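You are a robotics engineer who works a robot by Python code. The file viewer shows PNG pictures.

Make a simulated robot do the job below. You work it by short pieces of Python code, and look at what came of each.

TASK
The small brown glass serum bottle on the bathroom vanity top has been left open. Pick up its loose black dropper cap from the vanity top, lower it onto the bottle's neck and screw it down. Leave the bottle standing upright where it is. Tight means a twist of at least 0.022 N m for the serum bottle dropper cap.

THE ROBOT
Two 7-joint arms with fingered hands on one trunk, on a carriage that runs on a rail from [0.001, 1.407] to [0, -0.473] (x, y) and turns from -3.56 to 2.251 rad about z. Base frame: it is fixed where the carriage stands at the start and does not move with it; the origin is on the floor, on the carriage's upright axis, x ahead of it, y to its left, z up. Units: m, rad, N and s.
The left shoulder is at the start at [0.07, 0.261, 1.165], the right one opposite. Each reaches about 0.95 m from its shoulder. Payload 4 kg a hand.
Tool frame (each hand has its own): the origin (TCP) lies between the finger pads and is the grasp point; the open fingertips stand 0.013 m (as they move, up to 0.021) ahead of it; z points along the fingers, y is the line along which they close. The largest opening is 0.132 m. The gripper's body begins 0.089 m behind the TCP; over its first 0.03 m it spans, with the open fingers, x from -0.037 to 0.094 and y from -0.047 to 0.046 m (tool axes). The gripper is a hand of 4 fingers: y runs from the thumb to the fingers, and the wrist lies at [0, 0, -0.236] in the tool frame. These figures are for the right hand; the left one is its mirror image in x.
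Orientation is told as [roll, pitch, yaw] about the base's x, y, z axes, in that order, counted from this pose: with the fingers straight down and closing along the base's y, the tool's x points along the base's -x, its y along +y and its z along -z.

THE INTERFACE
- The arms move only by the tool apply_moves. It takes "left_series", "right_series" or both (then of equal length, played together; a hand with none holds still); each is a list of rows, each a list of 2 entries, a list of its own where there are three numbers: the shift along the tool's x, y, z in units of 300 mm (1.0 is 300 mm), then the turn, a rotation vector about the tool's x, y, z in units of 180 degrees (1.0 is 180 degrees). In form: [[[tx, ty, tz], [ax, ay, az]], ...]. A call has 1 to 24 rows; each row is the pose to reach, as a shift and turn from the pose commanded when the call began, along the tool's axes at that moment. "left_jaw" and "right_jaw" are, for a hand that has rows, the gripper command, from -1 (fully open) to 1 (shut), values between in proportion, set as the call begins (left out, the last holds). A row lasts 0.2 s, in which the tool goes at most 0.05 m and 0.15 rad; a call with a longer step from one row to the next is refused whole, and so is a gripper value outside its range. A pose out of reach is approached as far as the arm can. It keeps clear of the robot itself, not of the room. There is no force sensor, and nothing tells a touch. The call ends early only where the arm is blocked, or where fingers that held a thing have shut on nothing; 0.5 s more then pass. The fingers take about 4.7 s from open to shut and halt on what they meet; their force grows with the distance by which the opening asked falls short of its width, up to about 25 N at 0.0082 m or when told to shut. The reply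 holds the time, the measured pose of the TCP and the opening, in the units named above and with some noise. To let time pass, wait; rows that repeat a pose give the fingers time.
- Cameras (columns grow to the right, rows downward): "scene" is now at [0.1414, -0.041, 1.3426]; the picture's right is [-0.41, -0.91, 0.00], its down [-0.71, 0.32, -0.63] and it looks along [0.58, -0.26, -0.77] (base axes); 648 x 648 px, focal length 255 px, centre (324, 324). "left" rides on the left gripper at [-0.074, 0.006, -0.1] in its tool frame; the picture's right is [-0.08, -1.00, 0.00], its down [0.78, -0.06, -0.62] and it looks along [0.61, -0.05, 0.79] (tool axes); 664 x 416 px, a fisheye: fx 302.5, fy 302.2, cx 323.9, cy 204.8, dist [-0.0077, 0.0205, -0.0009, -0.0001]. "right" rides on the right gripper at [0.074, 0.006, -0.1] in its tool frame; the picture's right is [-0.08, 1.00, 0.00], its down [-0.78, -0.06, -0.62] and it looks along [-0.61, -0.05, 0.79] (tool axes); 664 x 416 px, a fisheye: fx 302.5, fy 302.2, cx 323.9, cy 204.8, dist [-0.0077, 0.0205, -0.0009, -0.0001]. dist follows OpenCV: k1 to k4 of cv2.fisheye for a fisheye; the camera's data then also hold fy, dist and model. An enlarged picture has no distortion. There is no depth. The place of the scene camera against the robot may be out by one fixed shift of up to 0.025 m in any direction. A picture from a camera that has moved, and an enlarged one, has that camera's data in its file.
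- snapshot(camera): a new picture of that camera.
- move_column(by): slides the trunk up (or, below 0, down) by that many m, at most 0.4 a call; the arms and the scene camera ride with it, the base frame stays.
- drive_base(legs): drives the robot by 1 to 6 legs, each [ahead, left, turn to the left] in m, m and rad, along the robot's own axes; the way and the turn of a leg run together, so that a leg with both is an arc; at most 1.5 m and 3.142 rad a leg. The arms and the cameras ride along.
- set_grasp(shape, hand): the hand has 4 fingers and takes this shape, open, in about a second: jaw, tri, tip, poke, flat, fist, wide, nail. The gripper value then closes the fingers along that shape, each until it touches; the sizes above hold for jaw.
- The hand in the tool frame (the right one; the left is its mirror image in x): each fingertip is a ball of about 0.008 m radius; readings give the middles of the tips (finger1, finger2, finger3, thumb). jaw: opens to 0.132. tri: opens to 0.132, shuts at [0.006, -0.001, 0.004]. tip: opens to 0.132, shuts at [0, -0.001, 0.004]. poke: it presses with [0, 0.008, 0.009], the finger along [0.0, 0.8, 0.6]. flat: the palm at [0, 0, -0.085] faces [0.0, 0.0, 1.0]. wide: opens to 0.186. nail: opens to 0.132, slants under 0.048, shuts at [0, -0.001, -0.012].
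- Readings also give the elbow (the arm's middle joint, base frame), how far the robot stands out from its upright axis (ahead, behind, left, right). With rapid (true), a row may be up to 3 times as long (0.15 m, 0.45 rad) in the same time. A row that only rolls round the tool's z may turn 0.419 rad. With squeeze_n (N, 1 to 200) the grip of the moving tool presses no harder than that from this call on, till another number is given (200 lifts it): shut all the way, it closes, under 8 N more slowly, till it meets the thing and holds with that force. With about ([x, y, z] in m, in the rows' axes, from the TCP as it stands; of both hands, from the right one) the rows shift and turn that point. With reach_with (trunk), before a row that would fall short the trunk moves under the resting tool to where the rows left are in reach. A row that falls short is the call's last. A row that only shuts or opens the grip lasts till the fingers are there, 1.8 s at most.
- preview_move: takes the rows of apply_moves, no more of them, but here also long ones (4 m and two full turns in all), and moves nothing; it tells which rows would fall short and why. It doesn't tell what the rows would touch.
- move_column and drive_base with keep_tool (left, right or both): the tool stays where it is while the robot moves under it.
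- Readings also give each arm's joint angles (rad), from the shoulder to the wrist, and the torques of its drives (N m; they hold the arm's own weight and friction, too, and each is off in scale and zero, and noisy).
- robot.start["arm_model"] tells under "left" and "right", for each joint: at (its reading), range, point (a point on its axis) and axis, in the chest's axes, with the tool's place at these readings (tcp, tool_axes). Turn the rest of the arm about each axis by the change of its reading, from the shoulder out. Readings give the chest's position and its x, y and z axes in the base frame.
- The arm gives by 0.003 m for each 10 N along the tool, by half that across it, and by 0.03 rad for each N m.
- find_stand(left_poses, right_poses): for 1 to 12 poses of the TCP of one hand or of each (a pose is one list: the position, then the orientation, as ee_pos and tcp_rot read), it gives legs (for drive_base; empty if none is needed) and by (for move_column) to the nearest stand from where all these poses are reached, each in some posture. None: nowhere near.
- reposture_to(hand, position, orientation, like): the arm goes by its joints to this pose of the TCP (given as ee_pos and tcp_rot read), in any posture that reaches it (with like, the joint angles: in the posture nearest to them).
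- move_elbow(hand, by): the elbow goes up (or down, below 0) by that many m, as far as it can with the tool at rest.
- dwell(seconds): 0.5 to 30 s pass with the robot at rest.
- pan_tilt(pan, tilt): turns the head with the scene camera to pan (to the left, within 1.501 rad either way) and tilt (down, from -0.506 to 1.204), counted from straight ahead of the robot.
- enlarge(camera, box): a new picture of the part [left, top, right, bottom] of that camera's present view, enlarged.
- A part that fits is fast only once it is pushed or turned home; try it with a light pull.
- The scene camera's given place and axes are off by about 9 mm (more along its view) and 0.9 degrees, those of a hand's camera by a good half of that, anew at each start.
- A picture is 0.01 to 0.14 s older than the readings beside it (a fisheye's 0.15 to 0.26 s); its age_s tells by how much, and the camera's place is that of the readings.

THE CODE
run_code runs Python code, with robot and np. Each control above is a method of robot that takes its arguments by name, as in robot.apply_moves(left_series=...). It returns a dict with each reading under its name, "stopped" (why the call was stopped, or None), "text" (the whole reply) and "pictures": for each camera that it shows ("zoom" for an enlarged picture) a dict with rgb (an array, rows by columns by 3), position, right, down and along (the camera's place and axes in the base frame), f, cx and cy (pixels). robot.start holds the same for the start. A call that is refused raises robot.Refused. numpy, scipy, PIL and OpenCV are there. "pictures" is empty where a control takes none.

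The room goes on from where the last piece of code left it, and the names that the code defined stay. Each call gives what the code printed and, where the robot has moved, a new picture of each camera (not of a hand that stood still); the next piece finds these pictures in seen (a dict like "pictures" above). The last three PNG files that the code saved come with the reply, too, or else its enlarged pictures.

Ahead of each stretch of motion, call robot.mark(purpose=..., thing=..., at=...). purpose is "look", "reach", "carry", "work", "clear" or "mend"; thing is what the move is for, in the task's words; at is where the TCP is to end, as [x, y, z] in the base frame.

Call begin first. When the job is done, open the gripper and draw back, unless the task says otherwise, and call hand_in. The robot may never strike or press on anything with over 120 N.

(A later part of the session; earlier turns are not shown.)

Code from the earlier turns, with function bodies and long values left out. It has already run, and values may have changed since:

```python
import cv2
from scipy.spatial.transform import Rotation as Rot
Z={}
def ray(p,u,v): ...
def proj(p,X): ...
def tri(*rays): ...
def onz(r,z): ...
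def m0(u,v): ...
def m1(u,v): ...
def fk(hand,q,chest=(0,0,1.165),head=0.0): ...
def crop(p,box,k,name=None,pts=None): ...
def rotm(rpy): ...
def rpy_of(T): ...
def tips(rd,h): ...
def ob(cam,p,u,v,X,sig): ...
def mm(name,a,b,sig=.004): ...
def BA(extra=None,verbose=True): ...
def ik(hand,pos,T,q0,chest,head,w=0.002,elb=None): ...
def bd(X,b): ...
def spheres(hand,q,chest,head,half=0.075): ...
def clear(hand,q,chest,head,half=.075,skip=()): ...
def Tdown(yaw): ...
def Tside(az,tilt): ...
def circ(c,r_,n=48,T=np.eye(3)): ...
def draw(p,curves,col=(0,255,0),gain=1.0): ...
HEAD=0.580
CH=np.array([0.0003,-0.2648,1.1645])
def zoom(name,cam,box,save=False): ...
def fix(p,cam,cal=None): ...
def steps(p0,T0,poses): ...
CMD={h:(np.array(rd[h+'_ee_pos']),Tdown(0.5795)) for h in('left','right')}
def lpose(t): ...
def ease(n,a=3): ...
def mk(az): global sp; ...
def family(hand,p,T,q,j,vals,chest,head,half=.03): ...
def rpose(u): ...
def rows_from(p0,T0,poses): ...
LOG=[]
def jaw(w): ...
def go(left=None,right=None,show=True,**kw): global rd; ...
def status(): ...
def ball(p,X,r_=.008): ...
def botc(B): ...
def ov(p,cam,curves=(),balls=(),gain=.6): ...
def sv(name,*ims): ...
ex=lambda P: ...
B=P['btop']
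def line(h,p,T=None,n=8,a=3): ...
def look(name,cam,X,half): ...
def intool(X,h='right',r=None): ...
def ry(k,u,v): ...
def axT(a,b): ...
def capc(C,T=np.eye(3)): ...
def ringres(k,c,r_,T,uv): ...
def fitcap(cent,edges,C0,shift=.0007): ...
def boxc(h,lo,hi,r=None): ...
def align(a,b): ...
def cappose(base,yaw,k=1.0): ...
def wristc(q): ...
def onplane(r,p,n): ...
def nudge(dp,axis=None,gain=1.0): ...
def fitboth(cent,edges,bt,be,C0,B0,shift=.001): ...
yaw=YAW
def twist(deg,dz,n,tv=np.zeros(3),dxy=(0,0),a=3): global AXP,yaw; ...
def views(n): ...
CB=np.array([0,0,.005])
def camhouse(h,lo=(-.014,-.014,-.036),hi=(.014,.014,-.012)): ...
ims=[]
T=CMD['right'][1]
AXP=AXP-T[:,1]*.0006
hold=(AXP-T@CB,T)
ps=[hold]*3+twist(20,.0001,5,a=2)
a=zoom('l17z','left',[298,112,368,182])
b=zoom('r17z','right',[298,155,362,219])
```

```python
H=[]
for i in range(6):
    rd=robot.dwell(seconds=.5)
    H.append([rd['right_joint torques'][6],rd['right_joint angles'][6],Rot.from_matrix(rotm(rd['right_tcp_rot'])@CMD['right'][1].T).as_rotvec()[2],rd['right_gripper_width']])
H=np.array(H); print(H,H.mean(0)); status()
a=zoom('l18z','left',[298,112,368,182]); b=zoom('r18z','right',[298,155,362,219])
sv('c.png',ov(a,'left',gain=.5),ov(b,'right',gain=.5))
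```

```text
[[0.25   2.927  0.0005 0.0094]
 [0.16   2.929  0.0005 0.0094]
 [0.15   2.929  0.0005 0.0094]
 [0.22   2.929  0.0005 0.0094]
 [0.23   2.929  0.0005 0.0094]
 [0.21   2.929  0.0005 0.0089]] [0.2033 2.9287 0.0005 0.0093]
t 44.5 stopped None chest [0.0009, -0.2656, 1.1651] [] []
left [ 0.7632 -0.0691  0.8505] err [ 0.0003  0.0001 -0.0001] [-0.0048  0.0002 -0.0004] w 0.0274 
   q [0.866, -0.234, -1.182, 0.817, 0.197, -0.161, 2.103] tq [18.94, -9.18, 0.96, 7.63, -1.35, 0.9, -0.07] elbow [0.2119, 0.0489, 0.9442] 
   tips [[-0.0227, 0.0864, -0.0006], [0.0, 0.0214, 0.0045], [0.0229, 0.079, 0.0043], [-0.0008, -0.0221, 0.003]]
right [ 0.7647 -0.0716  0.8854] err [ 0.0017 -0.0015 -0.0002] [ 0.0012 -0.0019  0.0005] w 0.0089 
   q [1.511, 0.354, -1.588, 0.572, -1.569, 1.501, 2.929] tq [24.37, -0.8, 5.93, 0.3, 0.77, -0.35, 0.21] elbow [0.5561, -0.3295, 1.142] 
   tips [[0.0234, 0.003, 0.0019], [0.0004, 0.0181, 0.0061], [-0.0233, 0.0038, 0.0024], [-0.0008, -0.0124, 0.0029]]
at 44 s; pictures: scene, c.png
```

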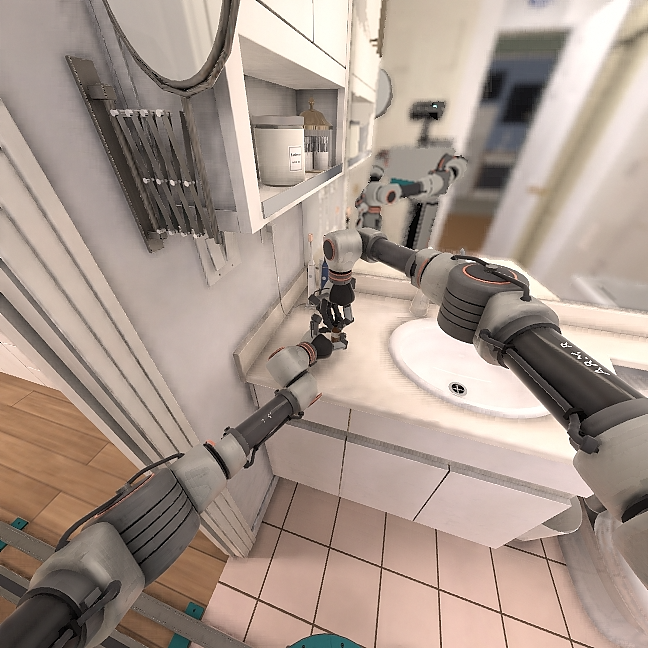

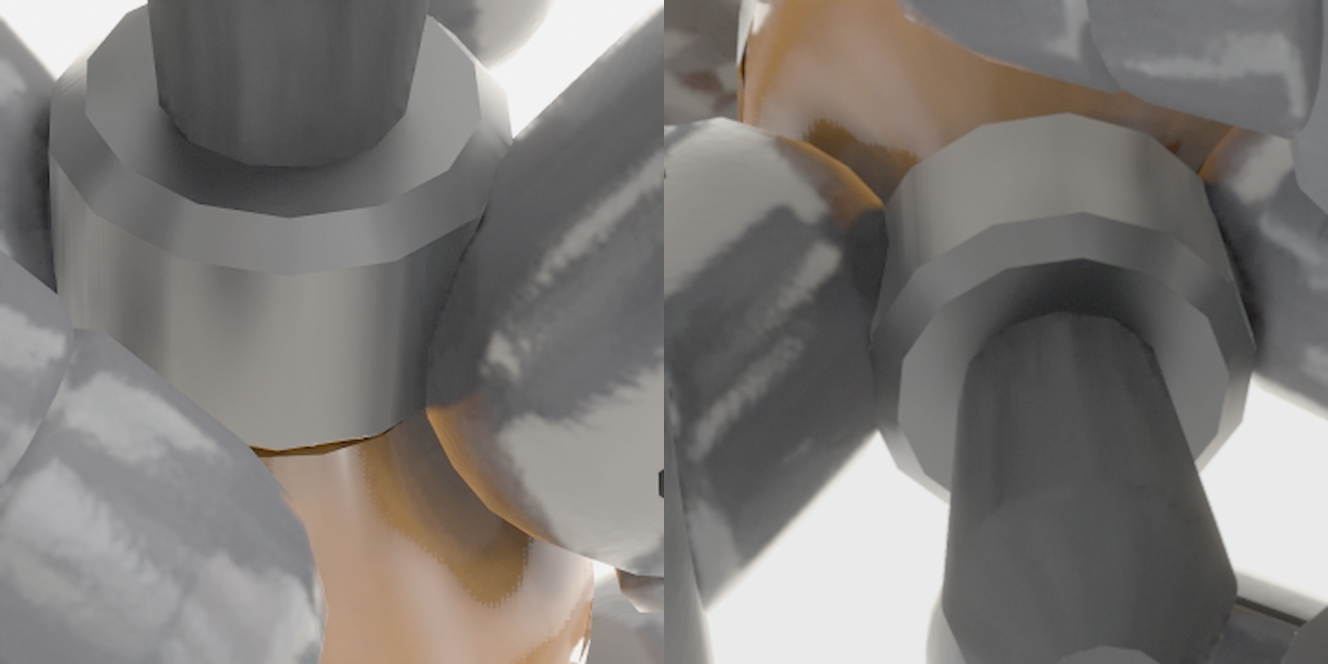

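```python
pR=np.array([.70,-.17,1.0])
robot.mark(purpose='clear',thing='black dropper cap',at=[float(x) for x in pR])
go(right=[CMD['right']],right_jaw=jaw(.042))
H2=[rd['right_joint torques'][6]]
for i in range(4):
    rd=robot.dwell(seconds=.5); H2.append(rd['right_joint torques'][6])
print(H2,np.mean(H2)); status(); views(19)
a=zoom('l19z','left',[298,112,368,182]); b=zoom('r19z','right',[298,155,362,219])
sv('c.png',ov(a,'left',gain=.5),ov(b,'right',gain=.5))
```

```text
t 46.1 stopped None chest [0.0011, -0.2655, 1.1651] ["right joints allow a turn about the tool's z of"] []
left [ 0.7633 -0.0692  0.8502] err [ 0.0004  0.     -0.0004] [-0.002   0.0004  0.0033] w 0.0275 
   q [0.862, -0.236, -1.176, 0.815, 0.188, -0.162, 2.101] tq [20.64, -8.82, 1.6, 7.71, -1.34, 1.08, 0.05] elbow [0.2107, 0.0493, 0.9474] 
   tips [[-0.0227, 0.0864, -0.0006], [0.0, 0.0214, 0.0045], [0.0229, 0.079, 0.0043], [-0.0008, -0.0221, 0.003]]
right [ 0.7649 -0.0716  0.8855] err [ 0.0019 -0.0015 -0.0001] [ 0.0006 -0.0028 -0.0045] w 0.0427 
   q [1.513, 0.353, -1.588, 0.569, -1.569, 1.503, 2.93] tq [23.73, -0.41, 5.58, -0.06, 0.68, -0.08, 0.13] elbow [0.559, -0.3271, 1.1418] 
   tips [[0.0236, 0.0294, 0.0043], [0.0002, 0.029, 0.005], [-0.0235, 0.0291, 0.0051], [-0.0005, -0.0313, 0.0032]]
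[0.13, 0.09, 0.09, 0.09, 0.09] 0.098
t 48.2 stopped None chest [0.0011, -0.2655, 1.1651] [] []
left [ 0.7633 -0.0692  0.8502] err [ 0.0004  0.     -0.0004] [-0.002   0.0004  0.0033] w 0.0275 
   q [0.862, -0.236, -1.176, 0.815, 0.188, -0.162, 2.101] tq [20.41, -8.88, 1.78, 7.73, -1.36, 1.09, 0.03] elbow [0.2107, 0.0493, 0.9474] 
   tips [[-0.0227, 0.0864, -0.0006], [-0.0006, 0.0202, 0.0048], [0.0229, 0.079, 0.0043], [-0.0008, -0.0221, 0.003]]
right [ 0.7649 -0.0716  0.8855] err [ 0.0019 -0.0015 -0.0001] [ 0.0006 -0.0028 -0.0045] w 0.0427 
   q [1.513, 0.353, -1.588, 0.569, -1.569, 1.503, 2.93] tq [24.11, -0.37, 5.59, 0.48, 0.65, -0.01, 0.09] elbow [0.559, -0.3271, 1.1418] 
   tips [[0.0236, 0.0294, 0.0043], [0.0002, 0.029, 0.005], [-0.0235, 0.0291, 0.0051], [-0.0005, -0.0313, 0.0032]]
at 48 s; pictures: scene, right, a.png, b.png, c.png
```

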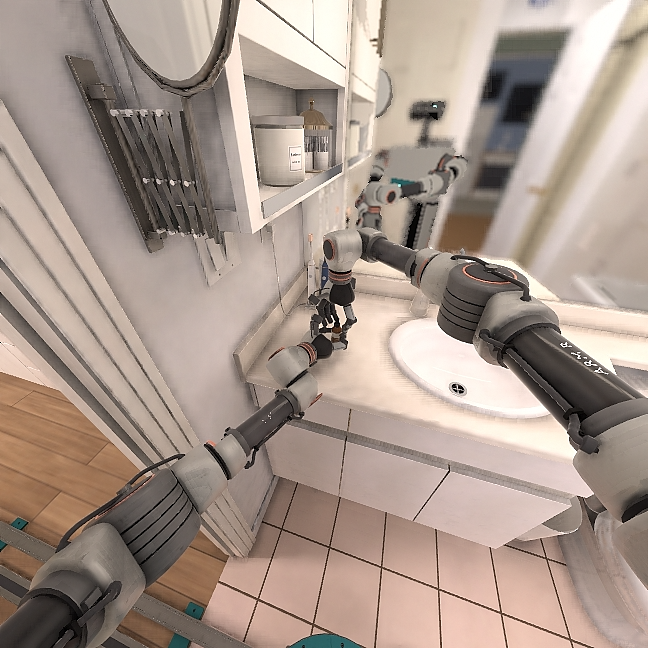

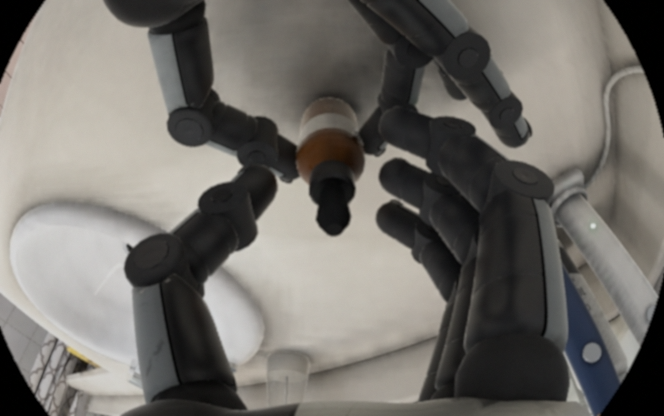

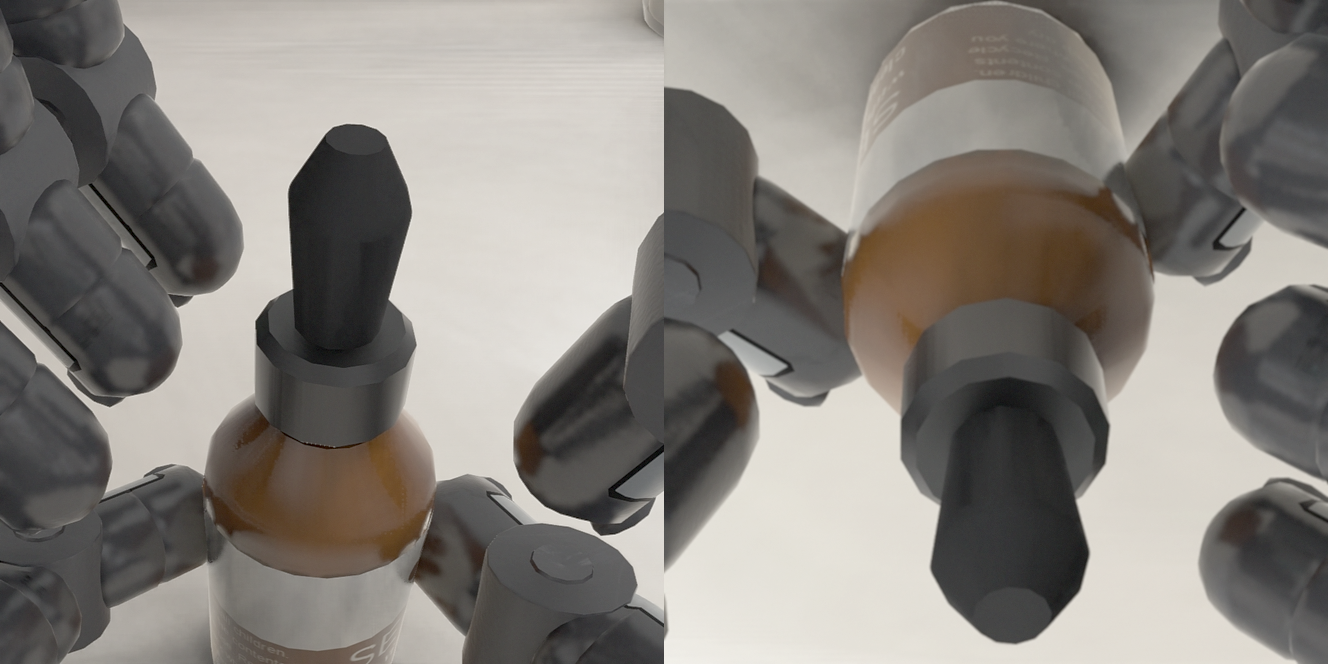

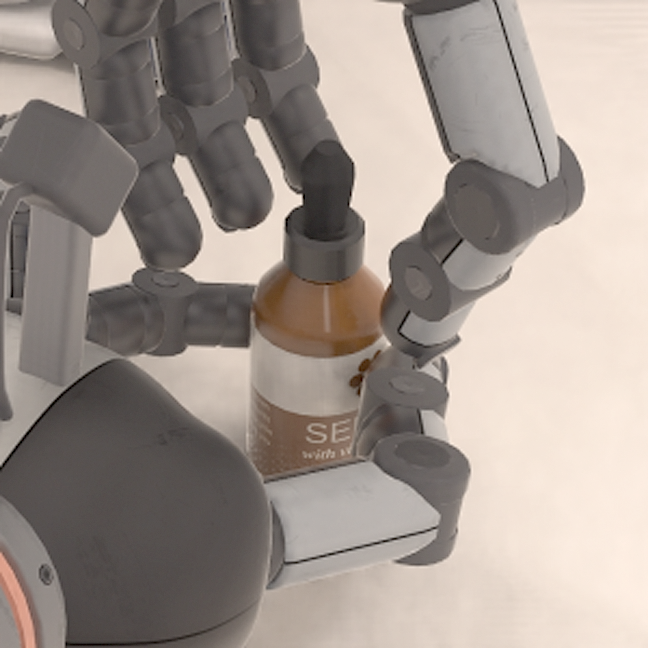

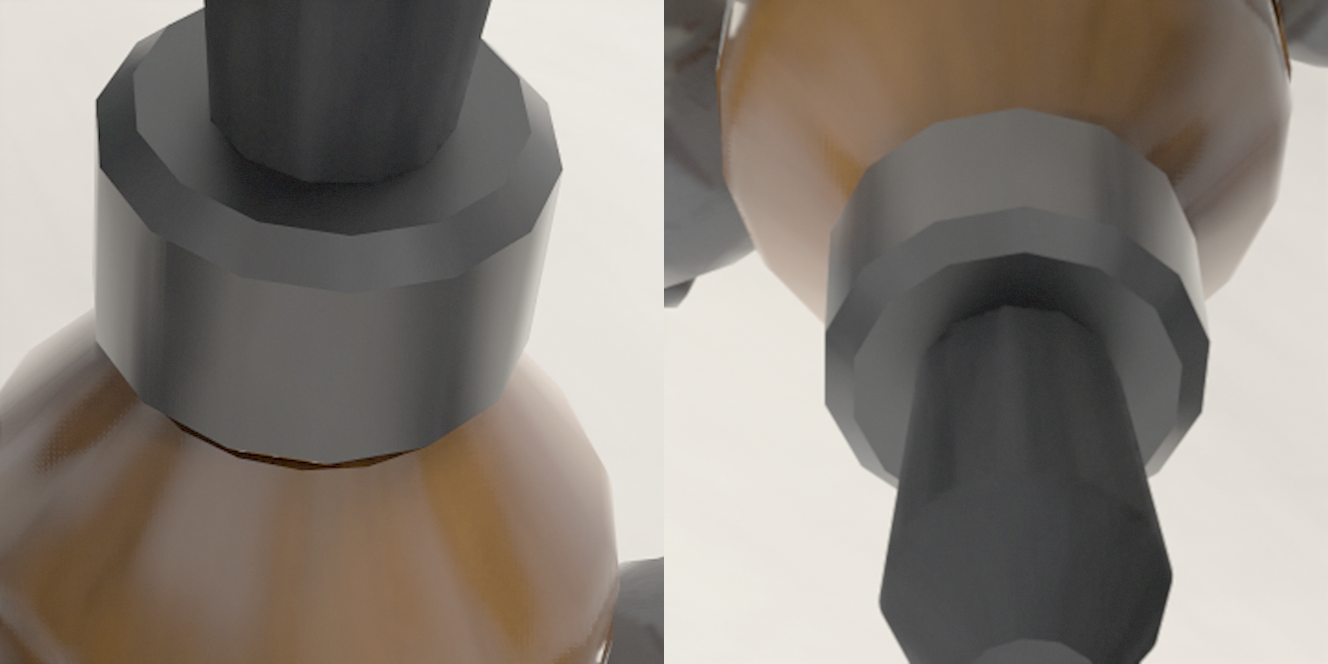

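```python
def bez(Pn,u): return sum(c*np.array(p_) for c,p_ in zip([(1-u)**3,3*u*(1-u)**2,3*u*u*(1-u),u**3],Pn))
pl,Tl=CMD['left']; pr,Tr=CMD['right']
Lp=[(pl,Tl)]*6+[(bez([pl,pl-.035*Tl[:,2],[.66,-.072,.885],[.60,-.078,.90]],u),Tl) for u in ease(10)]
Rp=[(bez([pr,pr+[0,0,.085],[.755,-.085,.96],[.68,-.25,1.0]],u),Tdown(yaw+.6*u**3)) for u in ease(16)]
print(steps(*CMD['left'],Lp).max(0),steps(*CMD['right'],Rp).max(0))
q=np.array(rd['left_joint angles']);qr=np.array(rd['right_joint angles']); ok=True
for (p,T),(p2,T2) in zip(Lp,Rp):
    q,e=ik('left',p,T,q,CH,HEAD,w=.005); qr,e=ik('right',p2,T2,qr,CH,HEAD,w=.005)
    cl=clear('left',q,CH,HEAD,.04); cr=clear('right',qr,CH,HEAD,.03); print(p2-pr,cl,cr)
print(robot.preview_move(left_series=rows_from(*CMD['left'],Lp),right_series=rows_from(*CMD['right'],Rp))['text'])
```

```text
[0.0244 0.    ] [0.0324 0.1026]
[-0.     -0.      0.0059] {'wall': 0.031, 'van': -0.005, 'tb': 0.094} {'wall': 0.13, 'van': 0.055, 'cab': 0.062, 'tb': 0.073}
[-0.0001 -0.0003  0.0168] {'wall': 0.031, 'van': -0.005, 'tb': 0.094} {'wall': 0.131, 'van': 0.065, 'cab': 0.053, 'tb': 0.076}
[-0.0007 -0.0013  0.031 ] {'wall': 0.031, 'van': -0.005, 'tb': 0.094} {'wall': 0.132, 'van': 0.08, 'cab': 0.043, 'tb': 0.081}
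[-0.0017 -0.0034  0.0429] {'wall': 0.031, 'van': -0.005, 'tb': 0.094} {'wall': 0.134, 'van': 0.092, 'cab': 0.036, 'tb': 0.088}
[-0.0033 -0.0068  0.0529] {'wall': 0.031, 'van': -0.005, 'tb': 0.094} {'wall': 0.138, 'van': 0.101, 'cab': 0.033, 'tb': 0.092}
[-0.0058 -0.0119  0.0611] {'wall': 0.031, 'van': -0.005, 'tb': 0.094} {'wall': 0.144, 'van': 0.11, 'cab': 0.033, 'tb': 0.096}
[-0.0091 -0.0188  0.0681] {'wall': 0.027, 'van': -0.004, 'tb': 0.098} {'van': 0.117, 'cab': 0.036, 'tb': 0.103}
[-0.0134 -0.0281  0.0741] {'wall': 0.022, 'van': -0.001, 'tb': 0.107} {'van': 0.123, 'cab': 0.043, 'tb': 0.111}
[-0.0188 -0.0398  0.0793] {'wall': 0.016, 'van': 0.004, 'tb': 0.124} {'van': 0.128, 'cab': 0.053, 'tb': 0.121}
[-0.0256 -0.0544  0.0842] {'wall': 0.013, 'van': 0.011, 'tb': 0.143} {'van': 0.133, 'cab': 0.066, 'tb': 0.135}
[-0.0337 -0.0721  0.0891] {'wall': 0.015, 'van': 0.018} {'van': 0.138, 'cab': 0.083}
[-0.0434 -0.0931  0.0942] {'wall': 0.022, 'van': 0.025} {'van': 0.143, 'cab': 0.104}
[-0.0548 -0.118   0.0999] {'wall': 0.033, 'van': 0.032} {'van': 0.149, 'cab': 0.128}
[-0.0679 -0.1468  0.1065] {'wall': 0.046, 'van': 0.038} {}
[-0.0778 -0.1683  0.1116] {'wall': 0.053, 'van': 0.043} {}
[-0.083  -0.1799  0.1144] {'wall': 0.057, 'van': 0.044} {}
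every row is in reach
left fingertips at the last pose, as now bent (base frame): [[0.631, 0.003, 0.922], [0.61, -0.06, 0.899], [0.621, -0.003, 0.877], [0.596, -0.1, 0.9]]
right fingertips at the last pose, as now bent (base frame): [[0.656, -0.223, 0.995], [0.679, -0.222, 0.995], [0.702, -0.221, 0.995], [0.682, -0.282, 0.997]]
at 48 s; pictures: scene
```

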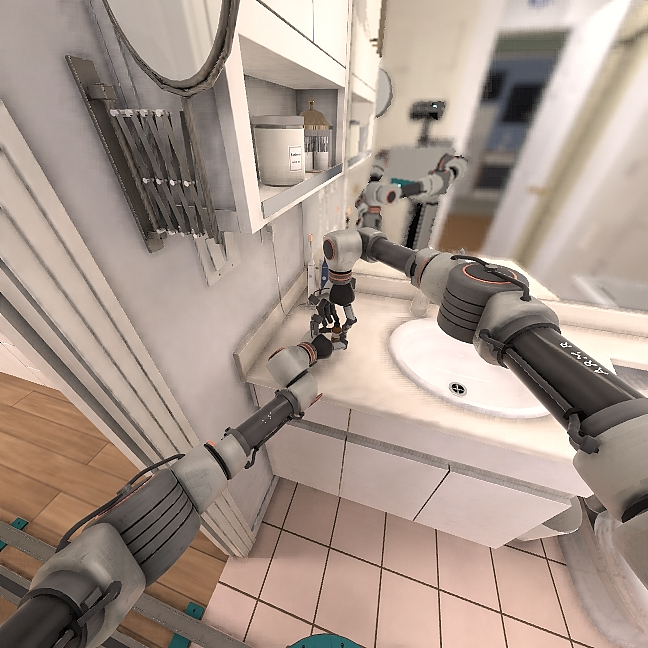

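```python
robot.mark(purpose='clear',thing='serum bottle and its dropper cap',at=[.68,-.25,1.0])
go(Lp,Rp,left_jaw=jaw(.10),right_jaw=jaw(.10))
a=look('l20','left',B-[0,0,.015],65); c=zoom('s20','scene',[312,306,362,356])
sv('a.png',ov(a,'left',gain=.8),ov(c,'scene',botc(B),gain=.8))
```

```text
t 51.8 stopped None chest [0.0009, -0.2653, 1.1648] ["left joints allow a turn about the tool's z of", "right joints allow a turn about the tool's z of"] []
left [ 0.5988 -0.077   0.8999] err [-0.0012  0.001  -0.0001] [-0.0022  0.0015  0.0043] w 0.0997 
   q [0.614, 0.141, -1.178, 1.728, -0.03, -0.632, 2.243] tq [15.68, -6.28, 3.26, 7.87, -1.4, 1.03, -0.03] elbow [0.0888, 0.1345, 0.8631] 
   tips [[-0.0227, 0.1014, -0.0095], [0.0001, 0.058, 0.0059], [0.0224, 0.102, -0.0113], [0.0002, -0.0591, 0.0039]]
right [ 0.6816 -0.2504  1.0003] err [ 0.0016 -0.0004  0.0003] [ 0.0013 -0.006   0.0035] w 0.0976 
   q [1.719, 0.969, -1.597, 1.47, -1.499, 1.672, 2.609] tq [16.42, -2.47, 8.52, -0.53, 0.71, -0.03, 0.13] elbow [0.553, -0.5585, 1.1978] 
   tips [[0.0225, 0.0573, 0.0049], [-0.0002, 0.0584, 0.0052], [-0.0236, 0.0573, 0.005], [-0.0001, -0.0591, 0.0046]]
at 52 s; pictures: scene, right, left, a.png
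```

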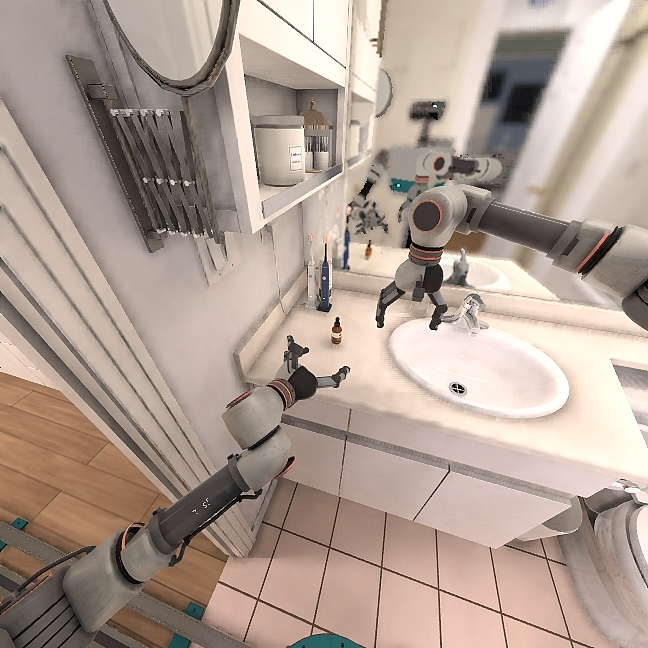

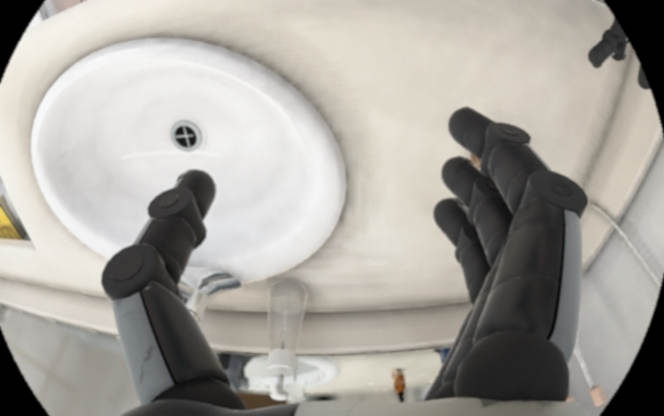

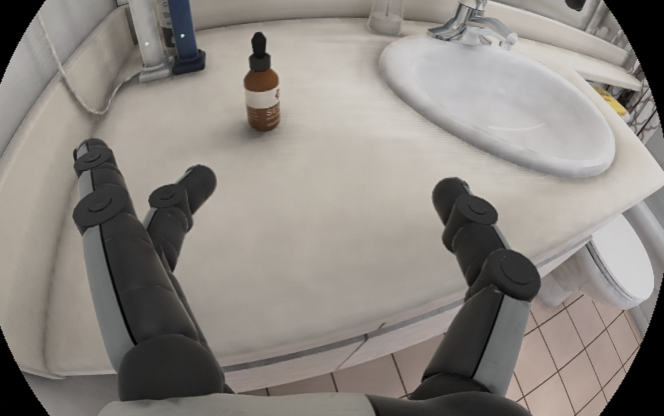

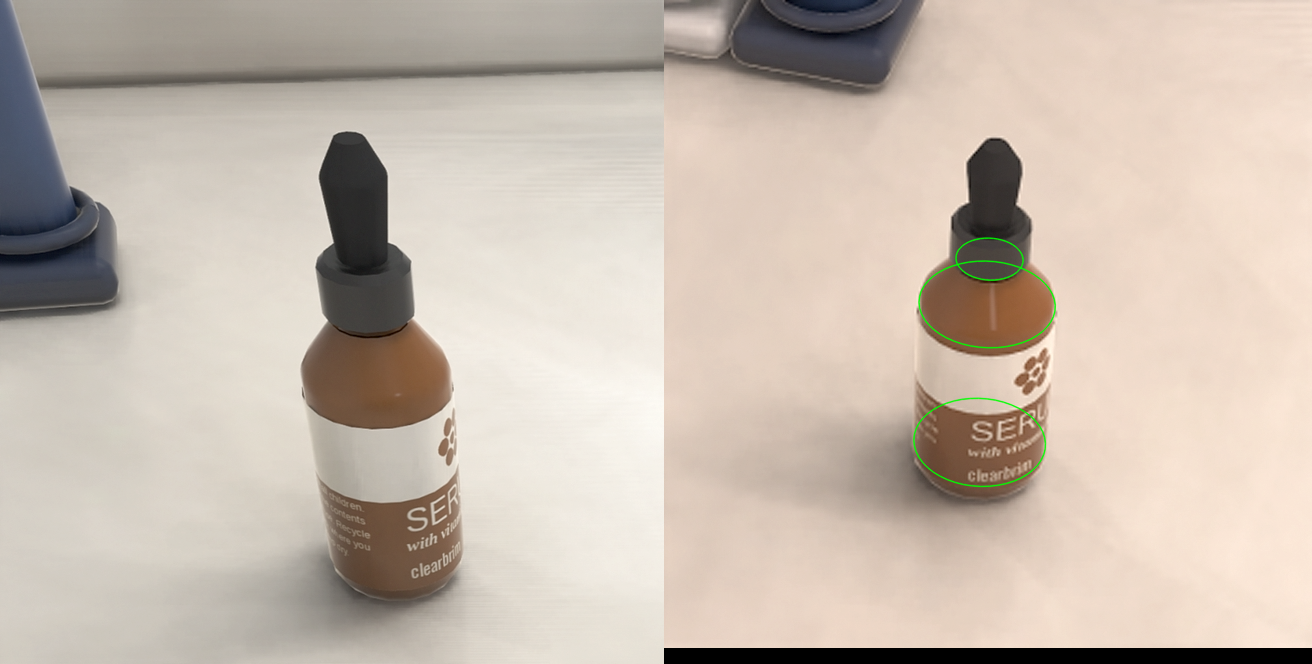

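Request:
hand_in()

```text
Handed in.
```

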